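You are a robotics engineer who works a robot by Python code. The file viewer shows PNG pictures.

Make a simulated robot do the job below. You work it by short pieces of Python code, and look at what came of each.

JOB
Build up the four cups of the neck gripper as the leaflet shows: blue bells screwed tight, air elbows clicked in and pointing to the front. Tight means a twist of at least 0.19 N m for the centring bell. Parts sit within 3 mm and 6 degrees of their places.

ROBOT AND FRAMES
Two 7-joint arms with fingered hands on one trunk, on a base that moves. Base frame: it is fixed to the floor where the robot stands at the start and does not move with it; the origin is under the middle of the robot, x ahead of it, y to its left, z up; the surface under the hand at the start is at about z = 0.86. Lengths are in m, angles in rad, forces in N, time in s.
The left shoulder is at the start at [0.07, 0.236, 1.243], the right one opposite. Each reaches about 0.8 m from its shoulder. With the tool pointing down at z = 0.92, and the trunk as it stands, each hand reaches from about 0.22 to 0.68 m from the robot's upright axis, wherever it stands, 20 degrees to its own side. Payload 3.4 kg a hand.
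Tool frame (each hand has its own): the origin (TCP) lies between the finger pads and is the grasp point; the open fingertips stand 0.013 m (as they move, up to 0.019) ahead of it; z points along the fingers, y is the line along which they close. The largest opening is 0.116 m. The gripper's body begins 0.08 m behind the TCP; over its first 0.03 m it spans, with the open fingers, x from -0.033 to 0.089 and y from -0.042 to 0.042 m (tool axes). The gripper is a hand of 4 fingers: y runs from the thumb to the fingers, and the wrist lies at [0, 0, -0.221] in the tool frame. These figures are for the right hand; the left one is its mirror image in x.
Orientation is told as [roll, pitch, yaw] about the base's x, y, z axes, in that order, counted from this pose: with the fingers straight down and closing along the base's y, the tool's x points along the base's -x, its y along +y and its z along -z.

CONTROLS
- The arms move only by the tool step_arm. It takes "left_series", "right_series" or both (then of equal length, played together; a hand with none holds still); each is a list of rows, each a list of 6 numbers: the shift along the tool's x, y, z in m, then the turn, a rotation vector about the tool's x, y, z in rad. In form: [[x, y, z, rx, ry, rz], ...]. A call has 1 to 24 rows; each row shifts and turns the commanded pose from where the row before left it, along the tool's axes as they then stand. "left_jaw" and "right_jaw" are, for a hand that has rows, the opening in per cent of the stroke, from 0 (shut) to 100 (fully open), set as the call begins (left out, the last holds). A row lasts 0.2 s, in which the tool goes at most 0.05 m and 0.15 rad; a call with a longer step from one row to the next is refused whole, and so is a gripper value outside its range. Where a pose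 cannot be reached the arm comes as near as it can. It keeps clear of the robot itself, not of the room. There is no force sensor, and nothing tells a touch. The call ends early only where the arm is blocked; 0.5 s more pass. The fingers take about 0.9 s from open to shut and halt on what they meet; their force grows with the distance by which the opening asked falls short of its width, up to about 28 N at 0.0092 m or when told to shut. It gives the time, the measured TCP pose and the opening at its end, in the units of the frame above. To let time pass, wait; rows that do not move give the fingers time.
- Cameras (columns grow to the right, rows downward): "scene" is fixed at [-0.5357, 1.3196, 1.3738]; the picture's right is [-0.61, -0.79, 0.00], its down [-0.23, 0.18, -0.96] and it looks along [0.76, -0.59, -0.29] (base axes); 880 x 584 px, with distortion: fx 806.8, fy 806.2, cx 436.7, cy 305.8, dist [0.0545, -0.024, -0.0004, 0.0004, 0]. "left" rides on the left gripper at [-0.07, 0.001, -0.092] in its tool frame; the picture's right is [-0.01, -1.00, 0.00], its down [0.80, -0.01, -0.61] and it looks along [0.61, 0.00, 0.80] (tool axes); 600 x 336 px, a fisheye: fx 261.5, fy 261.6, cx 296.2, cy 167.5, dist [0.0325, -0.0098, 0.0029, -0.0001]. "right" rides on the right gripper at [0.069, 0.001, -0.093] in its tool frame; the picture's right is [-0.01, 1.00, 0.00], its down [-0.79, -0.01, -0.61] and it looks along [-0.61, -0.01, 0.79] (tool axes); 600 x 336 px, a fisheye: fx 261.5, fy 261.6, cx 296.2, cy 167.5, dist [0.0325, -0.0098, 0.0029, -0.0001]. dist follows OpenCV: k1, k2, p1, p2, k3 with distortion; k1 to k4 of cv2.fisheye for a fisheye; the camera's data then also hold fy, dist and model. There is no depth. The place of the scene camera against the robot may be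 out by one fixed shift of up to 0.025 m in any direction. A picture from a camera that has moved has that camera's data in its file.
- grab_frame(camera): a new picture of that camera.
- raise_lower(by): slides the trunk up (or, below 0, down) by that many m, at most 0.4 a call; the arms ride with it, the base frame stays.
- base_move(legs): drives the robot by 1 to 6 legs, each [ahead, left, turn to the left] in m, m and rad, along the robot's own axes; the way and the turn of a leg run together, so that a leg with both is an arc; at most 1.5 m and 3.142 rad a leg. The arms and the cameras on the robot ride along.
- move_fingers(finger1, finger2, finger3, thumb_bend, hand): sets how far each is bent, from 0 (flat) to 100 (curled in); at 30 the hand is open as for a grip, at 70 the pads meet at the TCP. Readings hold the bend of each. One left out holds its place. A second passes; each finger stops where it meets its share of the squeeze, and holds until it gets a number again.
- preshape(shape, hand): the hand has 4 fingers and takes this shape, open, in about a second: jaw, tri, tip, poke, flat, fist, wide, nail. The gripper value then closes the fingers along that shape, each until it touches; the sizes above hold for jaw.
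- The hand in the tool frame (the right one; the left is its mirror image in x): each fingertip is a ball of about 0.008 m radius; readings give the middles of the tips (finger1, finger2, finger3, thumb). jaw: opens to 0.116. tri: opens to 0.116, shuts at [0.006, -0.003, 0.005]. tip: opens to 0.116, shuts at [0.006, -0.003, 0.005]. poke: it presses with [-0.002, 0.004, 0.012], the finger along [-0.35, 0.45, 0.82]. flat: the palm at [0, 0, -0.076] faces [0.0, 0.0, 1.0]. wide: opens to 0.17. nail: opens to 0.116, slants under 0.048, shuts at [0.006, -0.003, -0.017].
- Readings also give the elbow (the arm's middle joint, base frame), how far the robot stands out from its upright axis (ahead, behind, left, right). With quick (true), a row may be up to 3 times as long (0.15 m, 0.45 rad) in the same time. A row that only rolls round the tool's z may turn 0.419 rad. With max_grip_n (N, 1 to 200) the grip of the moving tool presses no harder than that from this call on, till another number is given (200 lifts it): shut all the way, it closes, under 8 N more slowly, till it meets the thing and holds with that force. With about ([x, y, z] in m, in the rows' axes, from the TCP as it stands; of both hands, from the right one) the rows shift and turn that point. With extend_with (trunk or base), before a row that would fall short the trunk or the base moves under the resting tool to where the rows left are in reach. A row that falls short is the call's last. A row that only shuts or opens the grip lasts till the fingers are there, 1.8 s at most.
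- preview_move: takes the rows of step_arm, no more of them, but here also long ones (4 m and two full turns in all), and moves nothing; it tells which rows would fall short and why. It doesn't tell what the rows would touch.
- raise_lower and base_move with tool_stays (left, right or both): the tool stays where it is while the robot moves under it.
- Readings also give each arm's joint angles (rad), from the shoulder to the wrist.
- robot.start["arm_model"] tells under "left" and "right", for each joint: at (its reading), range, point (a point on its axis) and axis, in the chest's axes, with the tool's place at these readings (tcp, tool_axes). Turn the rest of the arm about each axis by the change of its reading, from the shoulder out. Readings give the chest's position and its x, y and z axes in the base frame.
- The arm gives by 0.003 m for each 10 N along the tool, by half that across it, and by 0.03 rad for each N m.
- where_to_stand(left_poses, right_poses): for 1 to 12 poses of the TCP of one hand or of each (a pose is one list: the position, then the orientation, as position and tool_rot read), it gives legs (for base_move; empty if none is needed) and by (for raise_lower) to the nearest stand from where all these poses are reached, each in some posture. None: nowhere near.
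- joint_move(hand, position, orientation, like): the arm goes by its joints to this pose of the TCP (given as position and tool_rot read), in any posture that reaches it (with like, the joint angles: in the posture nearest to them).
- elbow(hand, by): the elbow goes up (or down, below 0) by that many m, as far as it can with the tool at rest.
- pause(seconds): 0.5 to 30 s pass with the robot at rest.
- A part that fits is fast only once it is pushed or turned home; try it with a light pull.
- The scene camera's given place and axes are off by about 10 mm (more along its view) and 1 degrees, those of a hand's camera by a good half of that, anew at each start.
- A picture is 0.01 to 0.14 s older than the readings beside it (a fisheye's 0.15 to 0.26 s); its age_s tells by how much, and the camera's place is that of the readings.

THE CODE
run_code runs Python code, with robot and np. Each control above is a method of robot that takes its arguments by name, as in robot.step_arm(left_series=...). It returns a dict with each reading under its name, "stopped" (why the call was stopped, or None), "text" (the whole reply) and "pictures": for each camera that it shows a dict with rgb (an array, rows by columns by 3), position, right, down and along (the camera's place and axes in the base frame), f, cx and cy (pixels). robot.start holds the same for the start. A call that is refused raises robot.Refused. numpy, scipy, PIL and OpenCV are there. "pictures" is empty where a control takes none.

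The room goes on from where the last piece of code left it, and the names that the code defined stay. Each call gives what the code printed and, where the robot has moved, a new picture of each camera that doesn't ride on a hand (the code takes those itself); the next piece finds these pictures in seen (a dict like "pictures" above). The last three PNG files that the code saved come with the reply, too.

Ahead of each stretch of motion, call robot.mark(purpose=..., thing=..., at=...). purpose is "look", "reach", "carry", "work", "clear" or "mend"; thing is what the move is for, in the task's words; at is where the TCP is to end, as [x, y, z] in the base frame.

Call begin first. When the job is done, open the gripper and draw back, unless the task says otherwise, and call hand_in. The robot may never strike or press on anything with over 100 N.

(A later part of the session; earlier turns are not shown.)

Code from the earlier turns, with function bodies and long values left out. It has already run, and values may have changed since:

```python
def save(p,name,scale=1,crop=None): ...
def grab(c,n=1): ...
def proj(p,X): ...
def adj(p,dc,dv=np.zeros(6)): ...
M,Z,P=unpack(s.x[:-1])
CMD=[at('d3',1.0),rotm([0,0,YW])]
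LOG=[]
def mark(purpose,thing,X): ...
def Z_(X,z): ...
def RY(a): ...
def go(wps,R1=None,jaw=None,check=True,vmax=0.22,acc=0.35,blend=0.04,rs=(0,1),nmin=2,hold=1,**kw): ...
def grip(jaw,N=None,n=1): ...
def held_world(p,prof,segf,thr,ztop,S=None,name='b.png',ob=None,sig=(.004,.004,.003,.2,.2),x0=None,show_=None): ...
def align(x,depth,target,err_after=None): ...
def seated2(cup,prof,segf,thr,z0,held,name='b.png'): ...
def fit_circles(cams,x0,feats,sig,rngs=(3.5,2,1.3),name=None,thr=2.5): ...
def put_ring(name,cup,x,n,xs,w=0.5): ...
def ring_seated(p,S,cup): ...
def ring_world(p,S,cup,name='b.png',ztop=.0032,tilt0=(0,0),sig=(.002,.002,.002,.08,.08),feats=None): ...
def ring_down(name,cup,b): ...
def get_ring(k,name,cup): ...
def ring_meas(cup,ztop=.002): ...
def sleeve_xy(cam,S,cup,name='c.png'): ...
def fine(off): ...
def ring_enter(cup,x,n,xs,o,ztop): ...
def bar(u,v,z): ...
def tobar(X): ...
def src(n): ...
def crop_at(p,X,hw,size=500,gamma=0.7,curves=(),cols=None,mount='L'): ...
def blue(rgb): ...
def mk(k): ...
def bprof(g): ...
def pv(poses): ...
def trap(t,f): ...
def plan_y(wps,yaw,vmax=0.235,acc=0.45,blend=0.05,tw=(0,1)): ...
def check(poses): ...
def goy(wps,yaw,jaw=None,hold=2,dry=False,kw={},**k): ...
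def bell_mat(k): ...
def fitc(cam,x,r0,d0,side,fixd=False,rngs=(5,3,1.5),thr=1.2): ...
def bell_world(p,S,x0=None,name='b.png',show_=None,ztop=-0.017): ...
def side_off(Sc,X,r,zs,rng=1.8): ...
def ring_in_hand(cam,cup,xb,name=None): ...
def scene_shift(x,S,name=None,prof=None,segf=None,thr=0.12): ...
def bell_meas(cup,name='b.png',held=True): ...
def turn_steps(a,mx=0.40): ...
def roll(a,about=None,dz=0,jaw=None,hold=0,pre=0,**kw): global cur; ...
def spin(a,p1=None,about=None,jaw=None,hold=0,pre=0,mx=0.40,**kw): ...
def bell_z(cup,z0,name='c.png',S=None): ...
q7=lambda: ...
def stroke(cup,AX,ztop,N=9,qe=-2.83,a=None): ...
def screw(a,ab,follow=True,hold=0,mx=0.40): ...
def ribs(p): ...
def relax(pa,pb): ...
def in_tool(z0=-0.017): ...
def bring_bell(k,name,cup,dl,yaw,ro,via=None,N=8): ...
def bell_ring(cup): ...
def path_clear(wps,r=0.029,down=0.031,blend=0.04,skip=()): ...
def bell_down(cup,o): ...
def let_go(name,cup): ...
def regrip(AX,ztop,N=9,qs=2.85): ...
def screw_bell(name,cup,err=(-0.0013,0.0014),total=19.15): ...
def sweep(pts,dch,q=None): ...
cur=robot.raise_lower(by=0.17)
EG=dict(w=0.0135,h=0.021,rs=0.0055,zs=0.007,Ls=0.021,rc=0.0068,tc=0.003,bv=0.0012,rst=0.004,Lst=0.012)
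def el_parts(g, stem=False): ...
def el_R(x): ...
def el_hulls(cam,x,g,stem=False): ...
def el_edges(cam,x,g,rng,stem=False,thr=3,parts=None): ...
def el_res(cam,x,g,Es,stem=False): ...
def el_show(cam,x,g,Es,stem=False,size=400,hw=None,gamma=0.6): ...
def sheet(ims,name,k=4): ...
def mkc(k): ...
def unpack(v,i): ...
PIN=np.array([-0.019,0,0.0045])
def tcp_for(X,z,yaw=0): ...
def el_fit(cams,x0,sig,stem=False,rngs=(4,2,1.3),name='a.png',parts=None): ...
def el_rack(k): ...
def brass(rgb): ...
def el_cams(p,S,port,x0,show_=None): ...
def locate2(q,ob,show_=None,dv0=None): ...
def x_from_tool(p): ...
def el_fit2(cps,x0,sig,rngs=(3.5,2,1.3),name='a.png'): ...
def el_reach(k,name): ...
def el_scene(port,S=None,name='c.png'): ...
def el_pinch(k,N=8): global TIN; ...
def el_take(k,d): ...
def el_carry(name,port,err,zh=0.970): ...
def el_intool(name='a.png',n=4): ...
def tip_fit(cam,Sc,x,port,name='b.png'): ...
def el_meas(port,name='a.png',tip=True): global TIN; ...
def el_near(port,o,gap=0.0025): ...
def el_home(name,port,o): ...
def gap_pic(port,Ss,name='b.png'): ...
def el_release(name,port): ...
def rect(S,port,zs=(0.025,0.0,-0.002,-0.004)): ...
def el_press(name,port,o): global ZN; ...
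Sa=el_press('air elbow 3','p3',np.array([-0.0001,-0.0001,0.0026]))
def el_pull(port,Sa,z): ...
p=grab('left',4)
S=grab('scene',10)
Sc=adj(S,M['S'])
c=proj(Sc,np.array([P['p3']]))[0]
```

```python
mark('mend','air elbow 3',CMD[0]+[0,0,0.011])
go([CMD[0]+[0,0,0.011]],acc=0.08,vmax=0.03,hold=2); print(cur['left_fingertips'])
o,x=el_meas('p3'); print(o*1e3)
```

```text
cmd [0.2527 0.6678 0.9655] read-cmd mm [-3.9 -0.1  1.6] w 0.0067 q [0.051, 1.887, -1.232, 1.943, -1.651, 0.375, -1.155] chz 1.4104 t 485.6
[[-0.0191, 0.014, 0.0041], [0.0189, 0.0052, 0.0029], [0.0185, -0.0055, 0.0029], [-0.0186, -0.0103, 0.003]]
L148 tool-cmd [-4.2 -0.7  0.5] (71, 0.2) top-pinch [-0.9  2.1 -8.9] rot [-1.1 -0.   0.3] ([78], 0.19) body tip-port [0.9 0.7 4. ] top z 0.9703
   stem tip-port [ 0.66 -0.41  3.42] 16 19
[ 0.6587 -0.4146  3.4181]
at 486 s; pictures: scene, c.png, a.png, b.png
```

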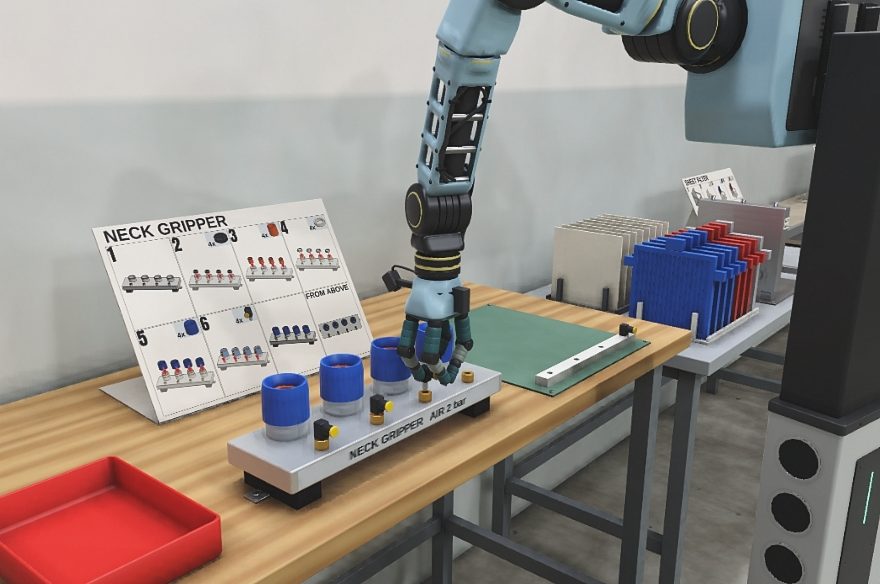

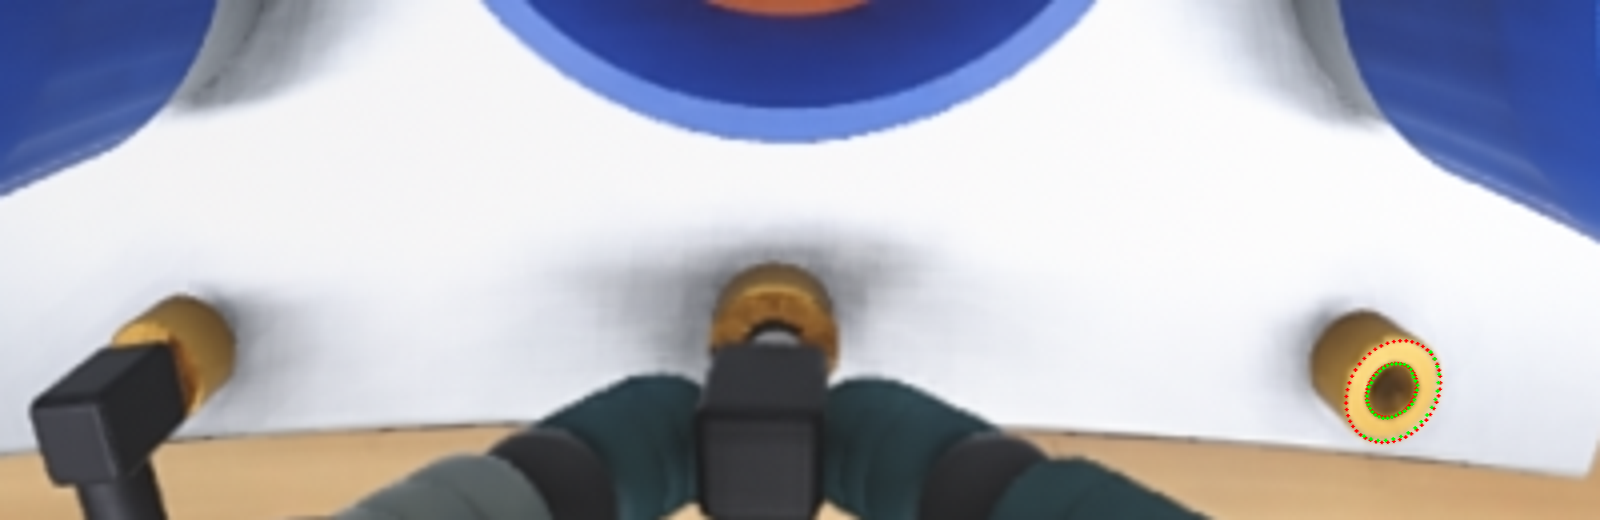

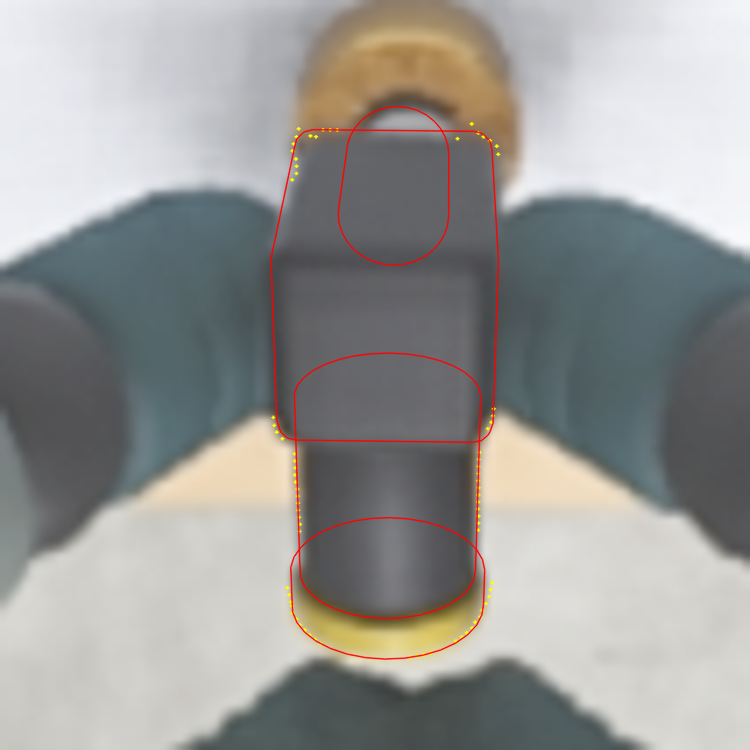

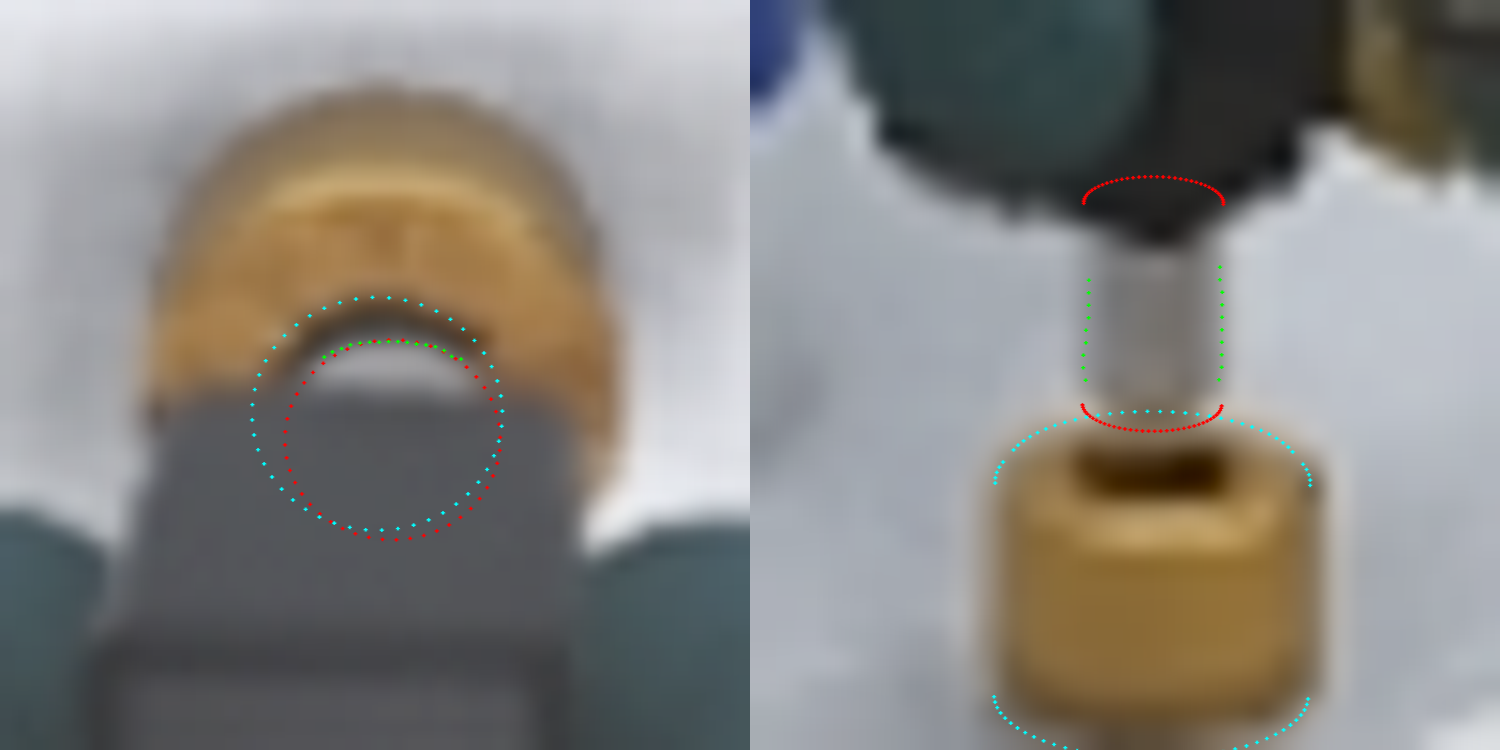

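```python
mark('mend','air elbow 3',Z_(CMD[0],0.9507))
o=np.array([0.0006,-0.0002,0.0035])
Sa=el_press('air elbow 3','p3',o); print(ZN)
```

```text
cmd [0.2522 0.668  0.957 ] read-cmd mm [-4.2 -0.5  3.1] w 0.0066 q [0.044, 1.864, -1.232, 1.925, -1.676, 0.372, -1.14] chz 1.4104 t 486.9
L149 tool-cmd [-4.6 -1.2  2.5] (54, 0.29) top-pinch [-0.7  1.9 -8.5] rot [-1.5 -0.  -0.1] ([90], 0.13) body tip-port [-0.1 -0.1 -2.8] top z 0.9635
cmd [0.2522 0.668  0.9436] read-cmd mm [-3.2 -1.7  5.5] w 0.0067 q [0.037, 1.827, -1.232, 1.895, -1.714, 0.367, -1.112] chz 1.4126 t 488.3
[[-0.0191, 0.014, 0.0041], [0.0189, 0.0052, 0.0029], [0.0185, -0.0055, 0.0029], [-0.0186, -0.0103, 0.003]]
L150 tool-cmd [-3.8 -1.7  6.4] (54, 0.19) top-pinch [ -1.8   1.9 -10.4] rot [-0.7 -0.1  0.4] ([83], 0.2) body tip-port [  1.7   0.1 -10.4] top z 0.9559
0.9506000000000001
at 488 s; pictures: scene, c.png, a.png, b.png
```

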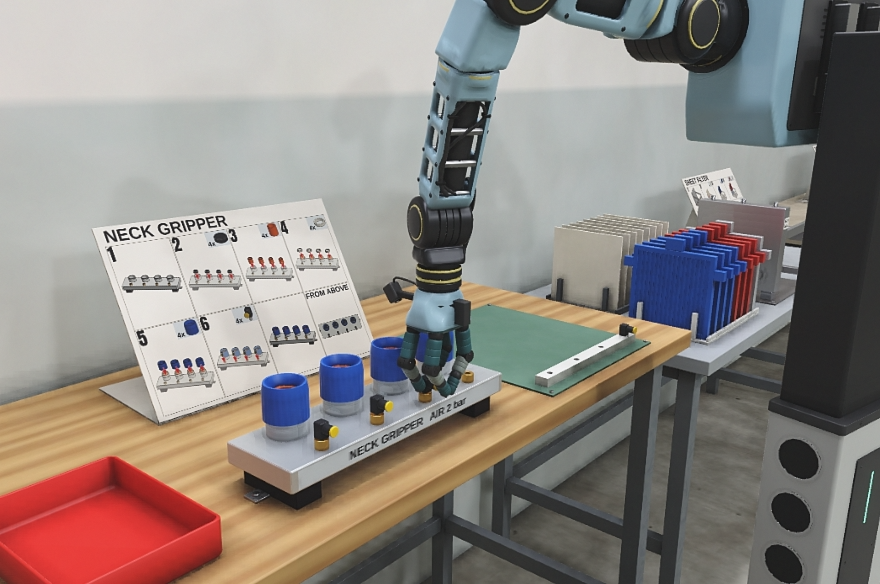

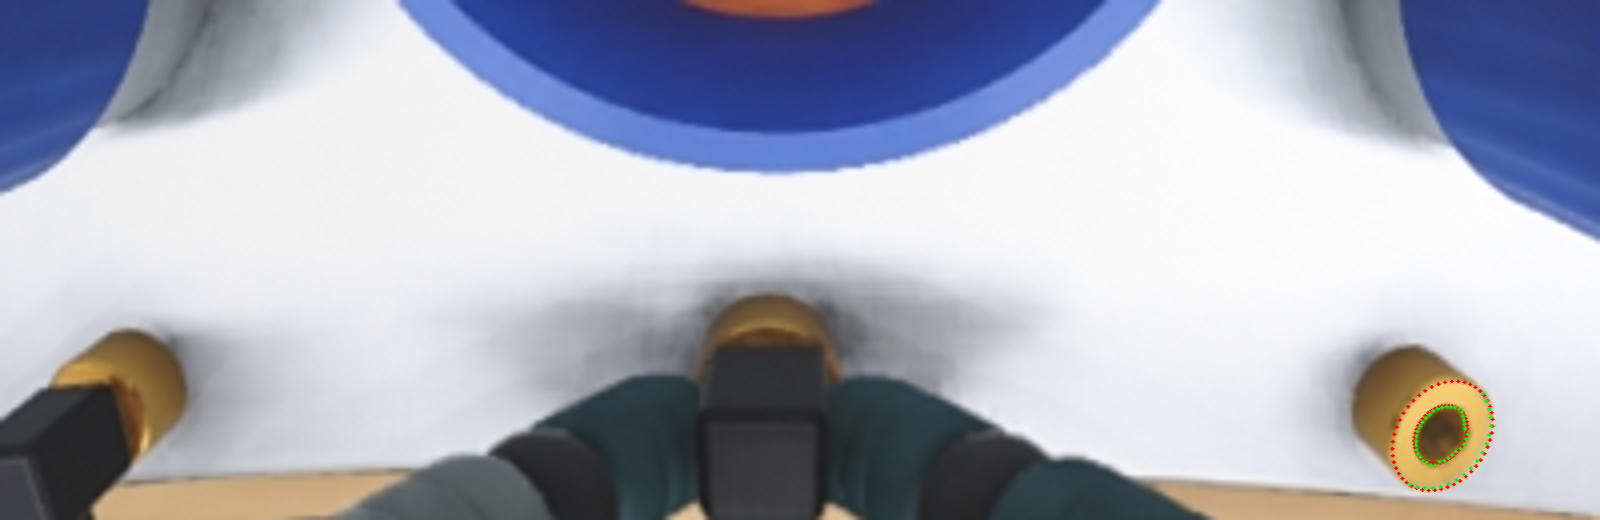

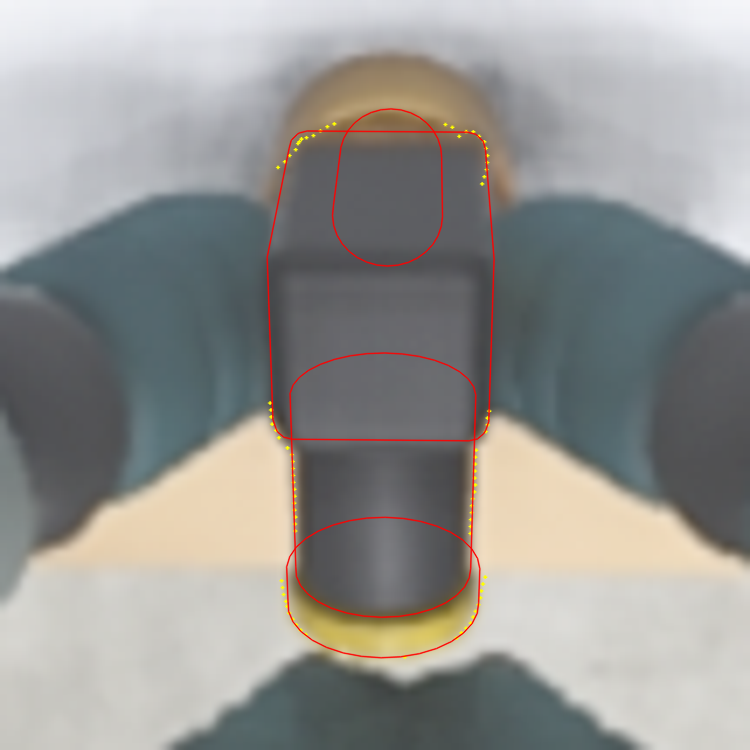

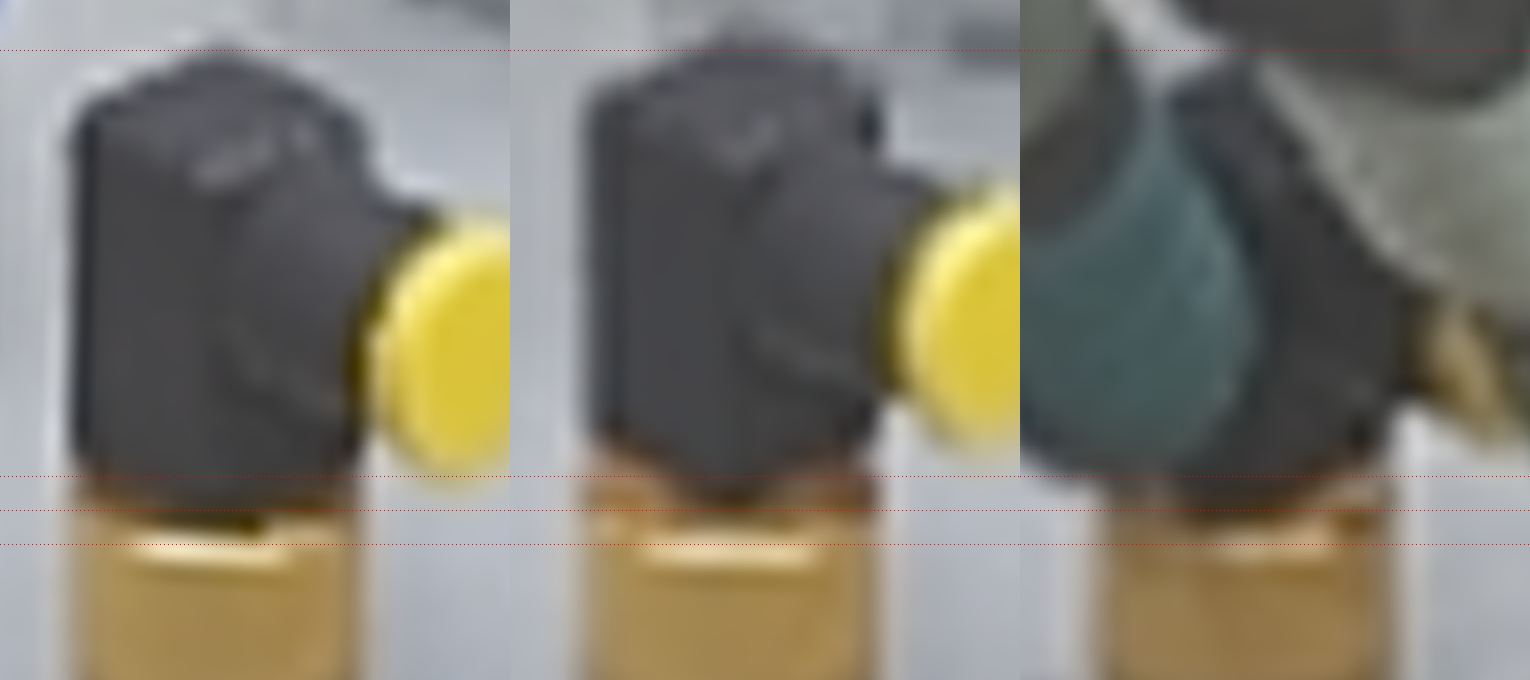

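```python
mark('work','air elbow 3',Z_(CMD[0],0.9495))
go([Z_(CMD[0],ZN-0.012)],acc=0.05,vmax=0.018,hold=1,jaw=0,max_grip_n=26); print(cur['left_fingertips'])
o,x=el_meas('p3',tip=False); Sb=grab('scene',12); sheet([rect(Sb,'p1'),rect(Sa,'p3'),rect(Sb,'p3')],'b.png',3)
```

```text
cmd [0.2522 0.668  0.9386] read-cmd mm [-5.2 -1.9 10.3] w 0.0076 q [0.037, 1.819, -1.232, 1.887, -1.723, 0.361, -1.107] chz 1.413 t 489.4
[[-0.0194, 0.0135, 0.0028], [0.0189, 0.0052, 0.0029], [0.0185, -0.0055, 0.0029], [-0.0186, -0.0103, 0.003]]
L151 tool-cmd [-3.8 -2.   9.7] (54, 0.29) top-pinch [ -1.2   1.7 -11.9] rot [-1.7  0.1 -0.3] ([70], 0.13) body tip-port [  1.2  -1.1 -10.4] top z 0.9559
at 489 s; pictures: scene, c.png, a.png, b.png
```

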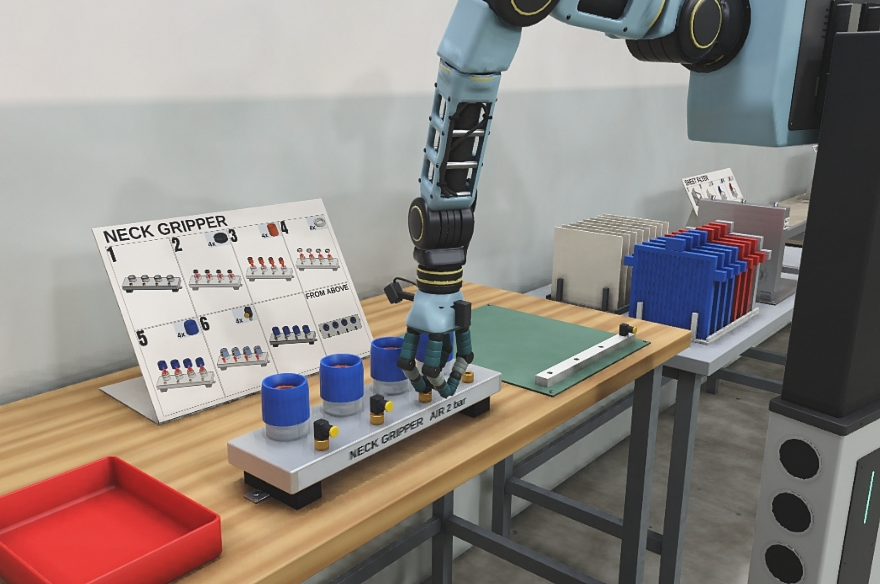

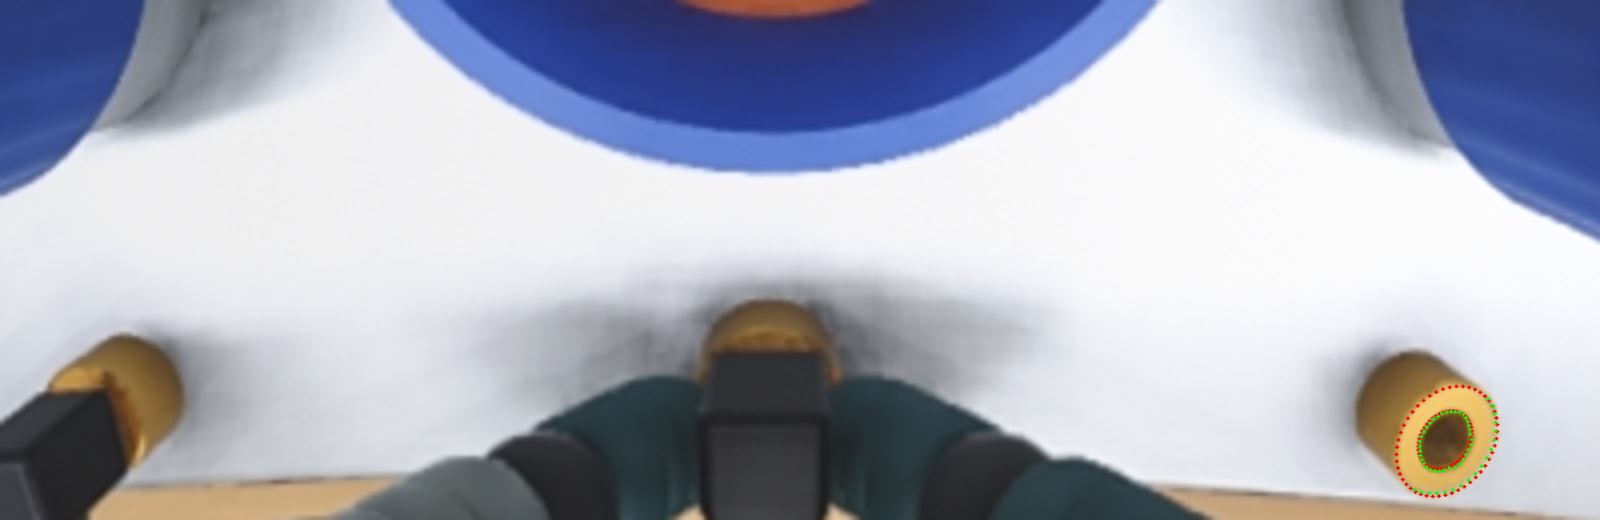

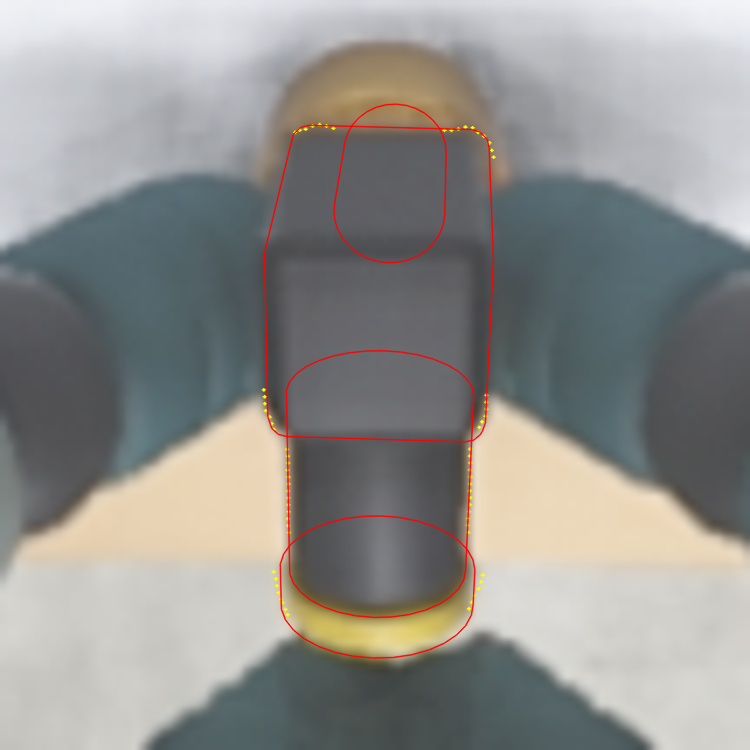

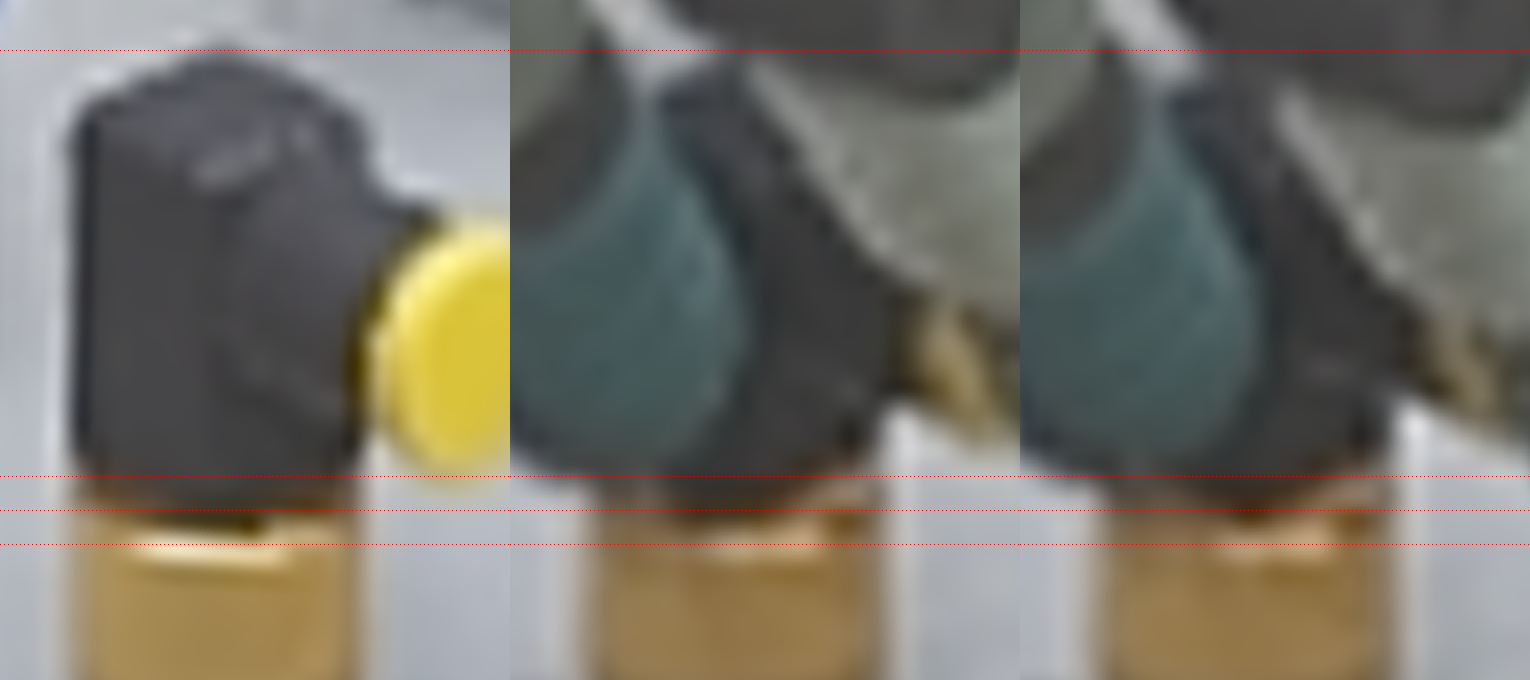

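```python
mark('work','air elbow 3',Z_(CMD[0],0.9535))
Sc_=el_pull('p3',Sb,0.9535)
```

```text
cmd [0.2522 0.668  0.9535] read-cmd mm [-4.4  0.   0.7] w 0.0077 q [0.04, 1.847, -1.229, 1.909, -1.679, 0.374, -1.14] chz 1.413 t 491.1
[[-0.0194, 0.0135, 0.0028], [0.0189, 0.0052, 0.0029], [0.0185, -0.0055, 0.0029], [-0.0186, -0.0103, 0.003]]
L152 tool-cmd [-3.6 -1.   1. ] (54, 0.36) top-pinch [ -1.    1.8 -10.1] rot [0.  0.1 0.9] ([75], 0.24) body tip-port [ 1.   1.  -6.2] top z 0.9601
at 491 s; pictures: scene, c.png, a.png, b.png
```

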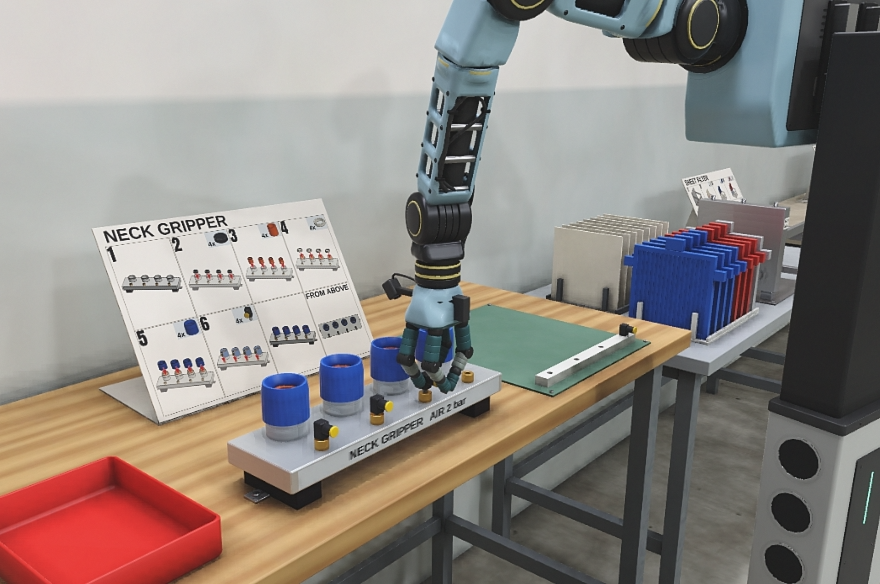

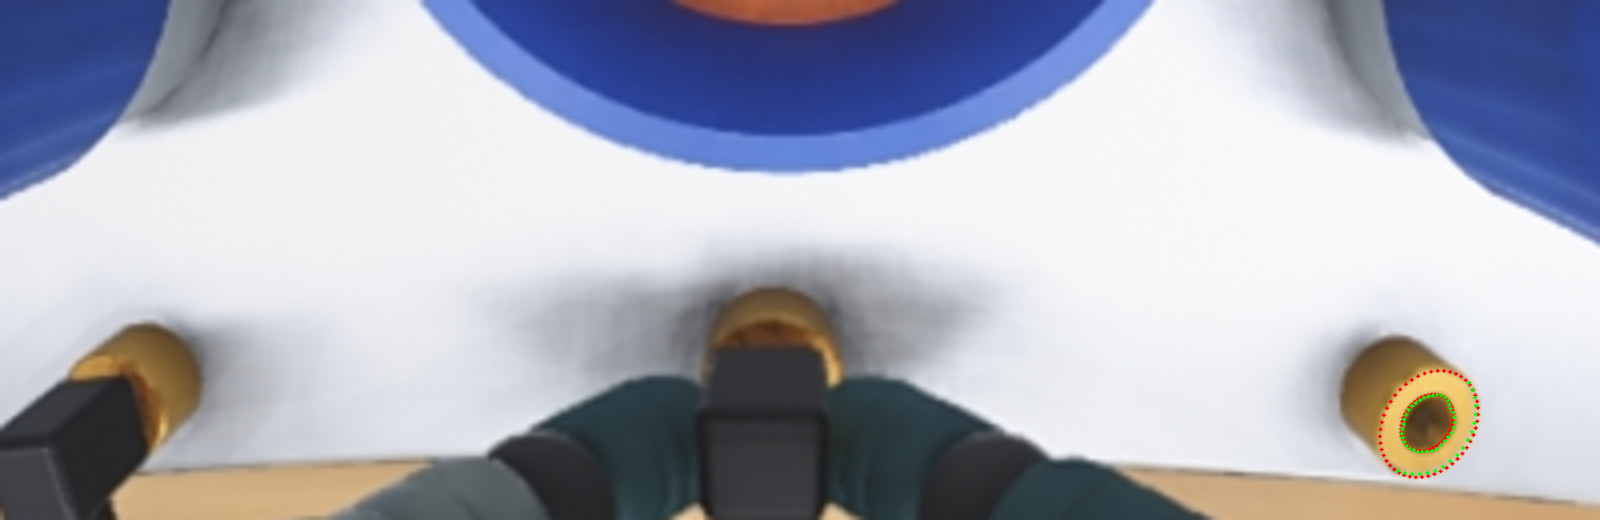

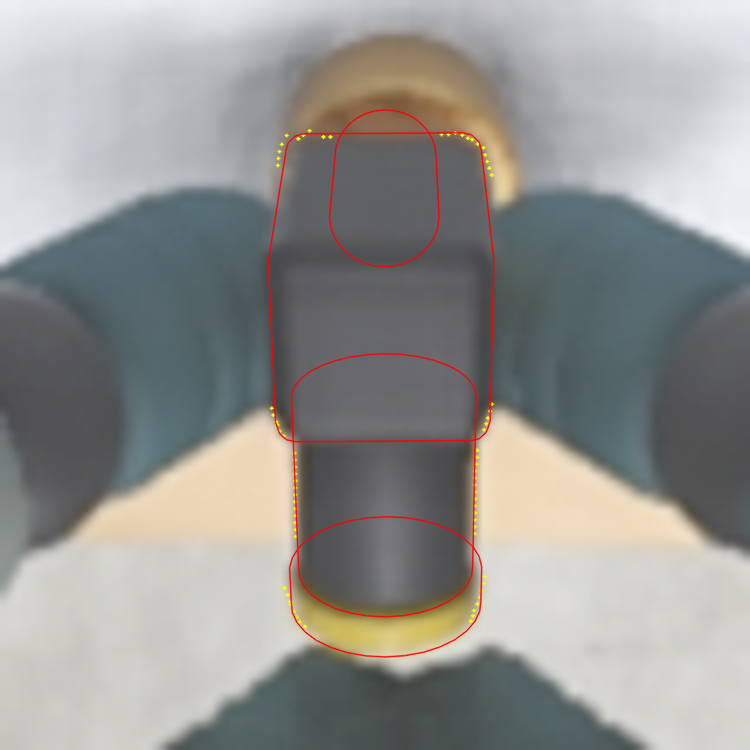

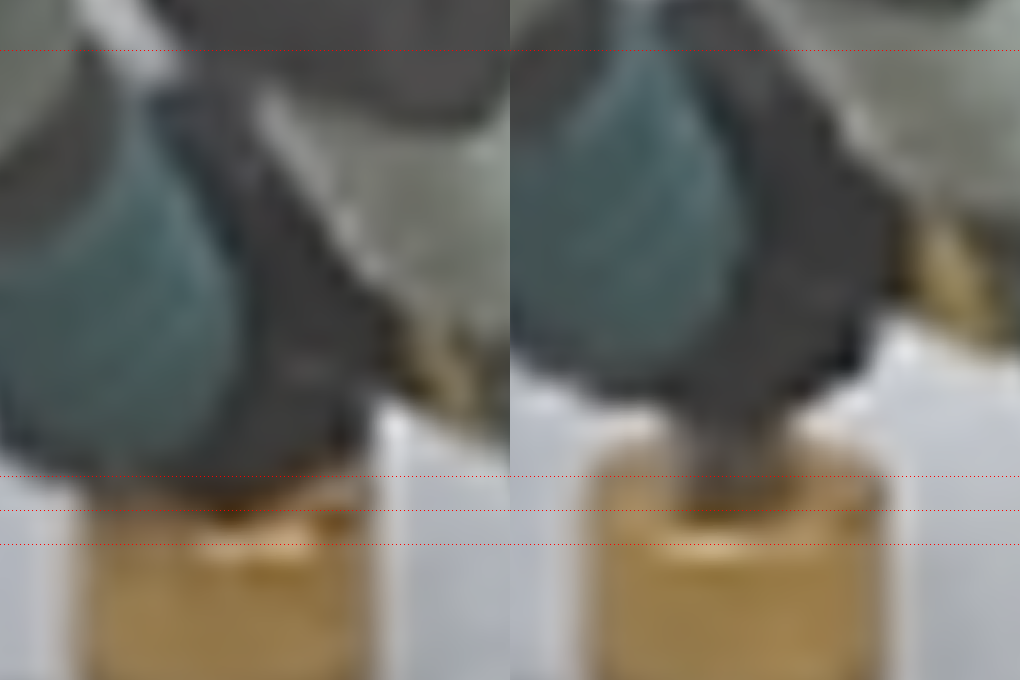

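```python
for c,R,r in LOG[-48:]:
    e=(np.array(r['left_position'])-c)*1e3; eu=RY(0).T@e
    print('%.1f'%r['clock'],c.round(4),'z %.4f'%r['left_position'][2],'e(tool)',eu.round(1),'rot',r['left_tool_rot'],'w',r['left_grip_width'],r['left_fingertips'][0][1:],r['left_fingertips'][3][1:],'ch',r['chest position'][2])
```

```text
412.0 [0.3504 0.5919 0.9731] z 0.9740 e(tool) [ 2.5  0.3 -0.9] rot [0.004, 0.003, 1.481] w 0.0454 [0.0295, 0.005] [-0.032, 0.0046] ch 1.4127
414.4 [0.3503 0.5964 0.9724] z 0.9716 e(tool) [1.9 0.6 0.8] rot [0.0, -0.002, -0.649] w 0.044 [0.0295, 0.005] [-0.032, 0.0046] ch 1.4127
415.4 [0.3507 0.5966 0.9724] z 0.9728 e(tool) [ 1.6  1.4 -0.4] rot [-0.004, 0.0, -0.831] w 0.043 [0.0284, 0.0041] [-0.0296, 0.0039] ch 1.4121
416.6 [0.3507 0.5966 0.9724] z 0.9728 e(tool) [ 1.8  1.9 -0.4] rot [-0.005, 0.004, -0.853] w 0.0606 [0.0388, 0.0039] [-0.0386, 0.004] ch 1.4133
419.3 [0.2935 0.3774 0.927 ] z 0.9302 e(tool) [ 0.7  1.7 -3.2] rot [0.003, 0.004, 0.218] w 0.0601 [0.0388, 0.0039] [-0.0386, 0.004] ch 1.4117
420.9 [0.295  0.3772 0.8981] z 0.8999 e(tool) [ 1.8  0.1 -1.8] rot [0.005, 0.004, 0.216] w 0.0283 [0.0212, 0.0037] [-0.0222, 0.0054] ch 1.4117
422.3 [0.295  0.3772 0.8981] z 0.8999 e(tool) [ 1.7  0.  -1.8] rot [0.005, 0.004, 0.216] w 0.0071 [0.0153, 0.0045] [-0.0127, 0.0038] ch 1.4117
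426.3 [0.2088 0.8501 0.972 ] z 0.9720 e(tool) [4.4 1.3 0. ] rot [0.003, 0.002, 0.219] w 0.0065 [0.0144, 0.0046] [-0.0109, 0.0043] ch 1.413
427.6 [0.2109 0.8517 0.9674] z 0.9681 e(tool) [ 4.   0.9 -0.7] rot [0.003, 0.002, 0.219] w 0.0065 [0.0144, 0.0046] [-0.0109, 0.0043] ch 1.413
428.9 [0.2128 0.8525 0.9649] z 0.9653 e(tool) [ 3.2  1.1 -0.4] rot [0.003, 0.002, 0.219] w 0.0065 [0.0144, 0.0046] [-0.0109, 0.0043] ch 1.413
430.4 [0.2124 0.8523 0.9579] z 0.9587 e(tool) [ 4.4  1.8 -0.8] rot [0.003, 0.002, 0.219] w 0.0064 [0.0144, 0.0046] [-0.0109, 0.0043] ch 1.413
431.8 [0.2124 0.8523 0.9465] z 0.9510 e(tool) [ 3.2  0.6 -4.5] rot [0.009, -0.005, 0.219] w 0.0068 [0.0131, 0.0045] [-0.0101, 0.0032] ch 1.4121
432.7 [0.2124 0.8523 0.943 ] z 0.9500 e(tool) [ 3.8  1.2 -7. ] rot [0.011, -0.006, 0.22] w 0.007 [0.0131, 0.0045] [-0.0101, 0.0032] ch 1.4126
434.0 [0.2124 0.8523 0.9535] z 0.9515 e(tool) [3.7 1.  2. ] rot [0.004, 0.005, 0.216] w 0.0067 [0.0131, 0.0045] [-0.0101, 0.0032] ch 1.4124
434.7 [0.2124 0.8523 0.9553] z 0.9518 e(tool) [3.7 1.1 3.5] rot [0.002, 0.008, 0.218] w 0.0066 [0.0131, 0.0045] [-0.0101, 0.0032] ch 1.4125
436.1 [0.2124 0.8523 0.9553] z 0.9562 e(tool) [ 3.1  0.5 -0.9] rot [0.003, 0.003, 0.221] w 0.0298 [0.0228, 0.0041] [-0.0223, 0.0038] ch 1.4125
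440.2 [0.3112 0.2949 0.927 ] z 0.9284 e(tool) [ 2.9  0.8 -1.4] rot [0.001, 0.004, 0.219] w 0.0298 [0.0228, 0.0041] [-0.0223, 0.0038] ch 1.4128
441.6 [0.3135 0.2965 0.8988] z 0.9011 e(tool) [ 0.9  1.7 -2.3] rot [0.003, 0.004, 0.219] w 0.0268 [0.0213, 0.0046] [-0.0218, 0.0052] ch 1.4128
442.5 [0.3125 0.2956 0.8952] z 0.8966 e(tool) [ 1.4 -0.2 -1.4] rot [0.001, 0.004, 0.219] w 0.0268 [0.0213, 0.0046] [-0.0218, 0.0052] ch 1.4128
443.9 [0.3125 0.2956 0.8952] z 0.8965 e(tool) [ 1.2 -0.  -1.3] rot [0.001, 0.004, 0.219] w 0.005 [0.0133, 0.0049] [-0.0126, 0.0049] ch 1.4128
448.6 [0.2315 0.7597 0.97  ] z 0.9708 e(tool) [ 3.7  0.6 -0.8] rot [-0.001, 0.003, 0.219] w 0.0057 [0.0133, 0.0049] [-0.0111, 0.0036] ch 1.4119
449.8 [0.233  0.7598 0.9626] z 0.9633 e(tool) [ 3.9  1.5 -0.7] rot [-0.001, 0.003, 0.219] w 0.0057 [0.0133, 0.0049] [-0.0111, 0.0036] ch 1.4119
451.3 [0.2329 0.7604 0.9544] z 0.9554 e(tool) [ 3.6  0.5 -1. ] rot [-0.001, 0.003, 0.219] w 0.0041 [0.0129, 0.0046] [-0.0118, 0.0052] ch 1.4119
452.7 [0.2329 0.7604 0.9413] z 0.9477 e(tool) [ 5.1  0.3 -6.4] rot [0.005, -0.006, 0.217] w 0.0064 [0.0132, 0.0043] [-0.0099, 0.0041] ch 1.4121
453.6 [0.2329 0.7604 0.9383] z 0.9472 e(tool) [ 5.1  0.2 -8.9] rot [0.006, -0.009, 0.219] w 0.0065 [0.0132, 0.0043] [-0.0101, 0.0022] ch 1.4121
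455.1 [0.2329 0.7604 0.9525] z 0.9533 e(tool) [ 3.8  1.  -0.8] rot [0.002, 0.004, 0.218] w 0.0061 [0.0132, 0.0043] [-0.0101, 0.0038] ch 1.4128
456.2 [0.2329 0.76   0.9488] z 0.9489 e(tool) [ 3.7  0.5 -0.1] rot [0.0, 0.004, 0.218] w 0.0061 [0.0132, 0.0043] [-0.0101, 0.0038] ch 1.4128
457.3 [0.2329 0.76   0.9488] z 0.9486 e(tool) [4.1 0.8 0.2] rot [0.0, 0.004, 0.218] w 0.023 [0.019, 0.0039] [-0.0201, 0.0046] ch 1.4128
458.5 [0.2329 0.7604 0.9553] z 0.9572 e(tool) [ 3.9  1.2 -1.9] rot [0.002, 0.004, 0.218] w 0.0228 [0.0185, 0.0052] [-0.0193, 0.0053] ch 1.4128
459.7 [0.2329 0.7604 0.9553] z 0.9573 e(tool) [ 3.9  1.3 -2. ] rot [0.0, 0.004, 0.218] w 0.0083 [0.015, 0.0047] [-0.0137, 0.005] ch 1.4128
461.1 [0.2329 0.7604 0.9678] z 0.9688 e(tool) [ 5.6  0.2 -1. ] rot [0.0, 0.004, 0.218] w 0.0077 [0.0137, 0.0042] [-0.012, 0.0041] ch 1.4128
462.5 [0.2333 0.7607 0.9595] z 0.9600 e(tool) [ 3.7  0.5 -0.5] rot [0.0, 0.004, 0.218] w 0.0077 [0.0137, 0.0042] [-0.012, 0.0041] ch 1.4128
464.0 [0.2333 0.7607 0.9465] z 0.9537 e(tool) [ 3.   0.5 -7.2] rot [0.005, -0.005, 0.217] w 0.0083 [0.0118, 0.0033] [-0.0107, 0.0033] ch 1.4127
465.3 [0.2333 0.7607 0.958 ] z 0.9548 e(tool) [3.3 0.6 3.2] rot [0.0, 0.008, 0.217] w 0.0085 [0.0118, 0.0033] [-0.0107, 0.0033] ch 1.4119
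466.4 [0.2333 0.7607 0.958 ] z 0.9597 e(tool) [ 3.9 -0.1 -1.7] rot [0.001, 0.004, 0.219] w 0.0296 [0.0227, 0.0043] [-0.0223, 0.0036] ch 1.4128
470.9 [0.3289 0.2128 0.927 ] z 0.9278 e(tool) [ 1.7  0.3 -0.8] rot [0.003, 0.004, 0.219] w 0.03 [0.0227, 0.0043] [-0.0223, 0.0036] ch 1.4127
472.3 [0.3308 0.2134 0.8978] z 0.8997 e(tool) [ 3.  -1.  -1.9] rot [0.003, 0.004, 0.219] w 0.0265 [0.022, 0.0053] [-0.0217, 0.0046] ch 1.4127
473.8 [0.3308 0.2134 0.8978] z 0.8995 e(tool) [ 3.  -0.7 -1.7] rot [0.003, 0.004, 0.219] w 0.0063 [0.0158, 0.0058] [-0.0117, 0.0039] ch 1.4127
478.5 [0.2519 0.6668 0.9715] z 0.9724 e(tool) [ 4.9  0.3 -0.9] rot [0.001, 0.004, 0.219] w 0.0067 [0.014, 0.0041] [-0.0103, 0.0036] ch 1.4113
479.9 [0.2526 0.6677 0.964 ] z 0.9650 e(tool) [ 3.5  1.3 -1. ] rot [0.003, 0.004, 0.219] w 0.0067 [0.014, 0.0041] [-0.0103, 0.0036] ch 1.4113
481.2 [0.2527 0.6678 0.9564] z 0.9585 e(tool) [ 4.4 -0.6 -2.1] rot [0.001, 0.004, 0.219] w 0.0067 [0.014, 0.0041] [-0.0103, 0.0036] ch 1.4113
482.7 [0.2527 0.6678 0.943 ] z 0.9497 e(tool) [ 3.2 -0.5 -6.7] rot [0.006, -0.006, 0.215] w 0.0078 [0.014, 0.0041] [-0.0087, 0.0032] ch 1.4129
484.4 [0.2527 0.6678 0.9545] z 0.9563 e(tool) [ 4.9  1.2 -1.8] rot [0.001, 0.003, 0.218] w 0.0074 [0.014, 0.0041] [-0.0103, 0.003] ch 1.4105
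485.6 [0.2527 0.6678 0.9655] z 0.9671 e(tool) [ 3.9  0.7 -1.6] rot [0.001, 0.003, 0.218] w 0.0067 [0.014, 0.0041] [-0.0103, 0.003] ch 1.4104
486.9 [0.2522 0.668  0.957 ] z 0.9601 e(tool) [ 4.2  0.4 -3.1] rot [0.001, 0.003, 0.218] w 0.0066 [0.014, 0.0041] [-0.0103, 0.003] ch 1.4104
488.3 [0.2522 0.668  0.9436] z 0.9491 e(tool) [ 3.5 -1.  -5.5] rot [0.006, -0.003, 0.217] w 0.0067 [0.014, 0.0041] [-0.0103, 0.003] ch 1.4126
489.4 [0.2522 0.668  0.9386] z 0.9489 e(tool) [  5.5  -0.7 -10.3] rot [0.007, -0.008, 0.218] w 0.0076 [0.0135, 0.0028] [-0.0103, 0.003] ch 1.413
491.1 [0.2522 0.668  0.9535] z 0.9542 e(tool) [ 4.3  1.  -0.7] rot [0.001, 0.003, 0.218] w 0.0077 [0.0135, 0.0028] [-0.0103, 0.003] ch 1.413
at 491 s; pictures: none, as the robot has not moved
```

```python
mark('mend','air elbow 3',Z_(CMD[0],0.9555))
go([Z_(CMD[0],0.9492)],acc=0.06,vmax=0.02,hold=1)
grip(20)
T=Z_(CMD[0],0.9555)+RY(0)@np.array([-0.0007,0.0005,0])
go([T],acc=0.08,vmax=0.03,hold=1)
TIN=PIN+np.array([0,0.001,-0.0045])
o,x=el_meas('p3',tip=False); S3=grab('scene',12); sheet([rect(S3,'p1'),rect(S3,'p2'),rect(S3,'p3')],'b.png',3)
```

```text
cmd [0.2522 0.668  0.9492] read-cmd mm [-3.6 -1.6  1.8] w 0.0077 q [0.037, 1.836, -1.23, 1.902, -1.693, 0.37, -1.129] chz 1.4125 t 492.2
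cmd [0.2522 0.668  0.9492] read-cmd mm [-4.  -1.2  1.6] w 0.0249 q [0.037, 1.836, -1.23, 1.901, -1.693, 0.37, -1.129] chz 1.4125 t 493.1
  tips [[-0.019, 0.0218, 0.0048], [0.0195, 0.0173, 0.0039], [0.0186, -0.0176, 0.0038], [-0.0192, -0.0202, 0.0036]] [61.0, 64.0, 64.0, 61.0]
cmd [0.2528 0.6686 0.9555] read-cmd mm [-4.  -0.7  0.6] w 0.0239 q [0.04, 1.854, -1.229, 1.913, -1.67, 0.372, -1.147] chz 1.4125 t 494.0
L153 tool-cmd [-4.2 -0.7  0.3] (54, 0.28) top-pinch [-2.4  0.4 -8.4] rot [ 3.1 -1.2 -3. ] ([156], 0.21) body tip-port [ 3.   2.7 -6.6] top z 0.9597
at 494 s; pictures: scene, c.png, a.png, b.png
```

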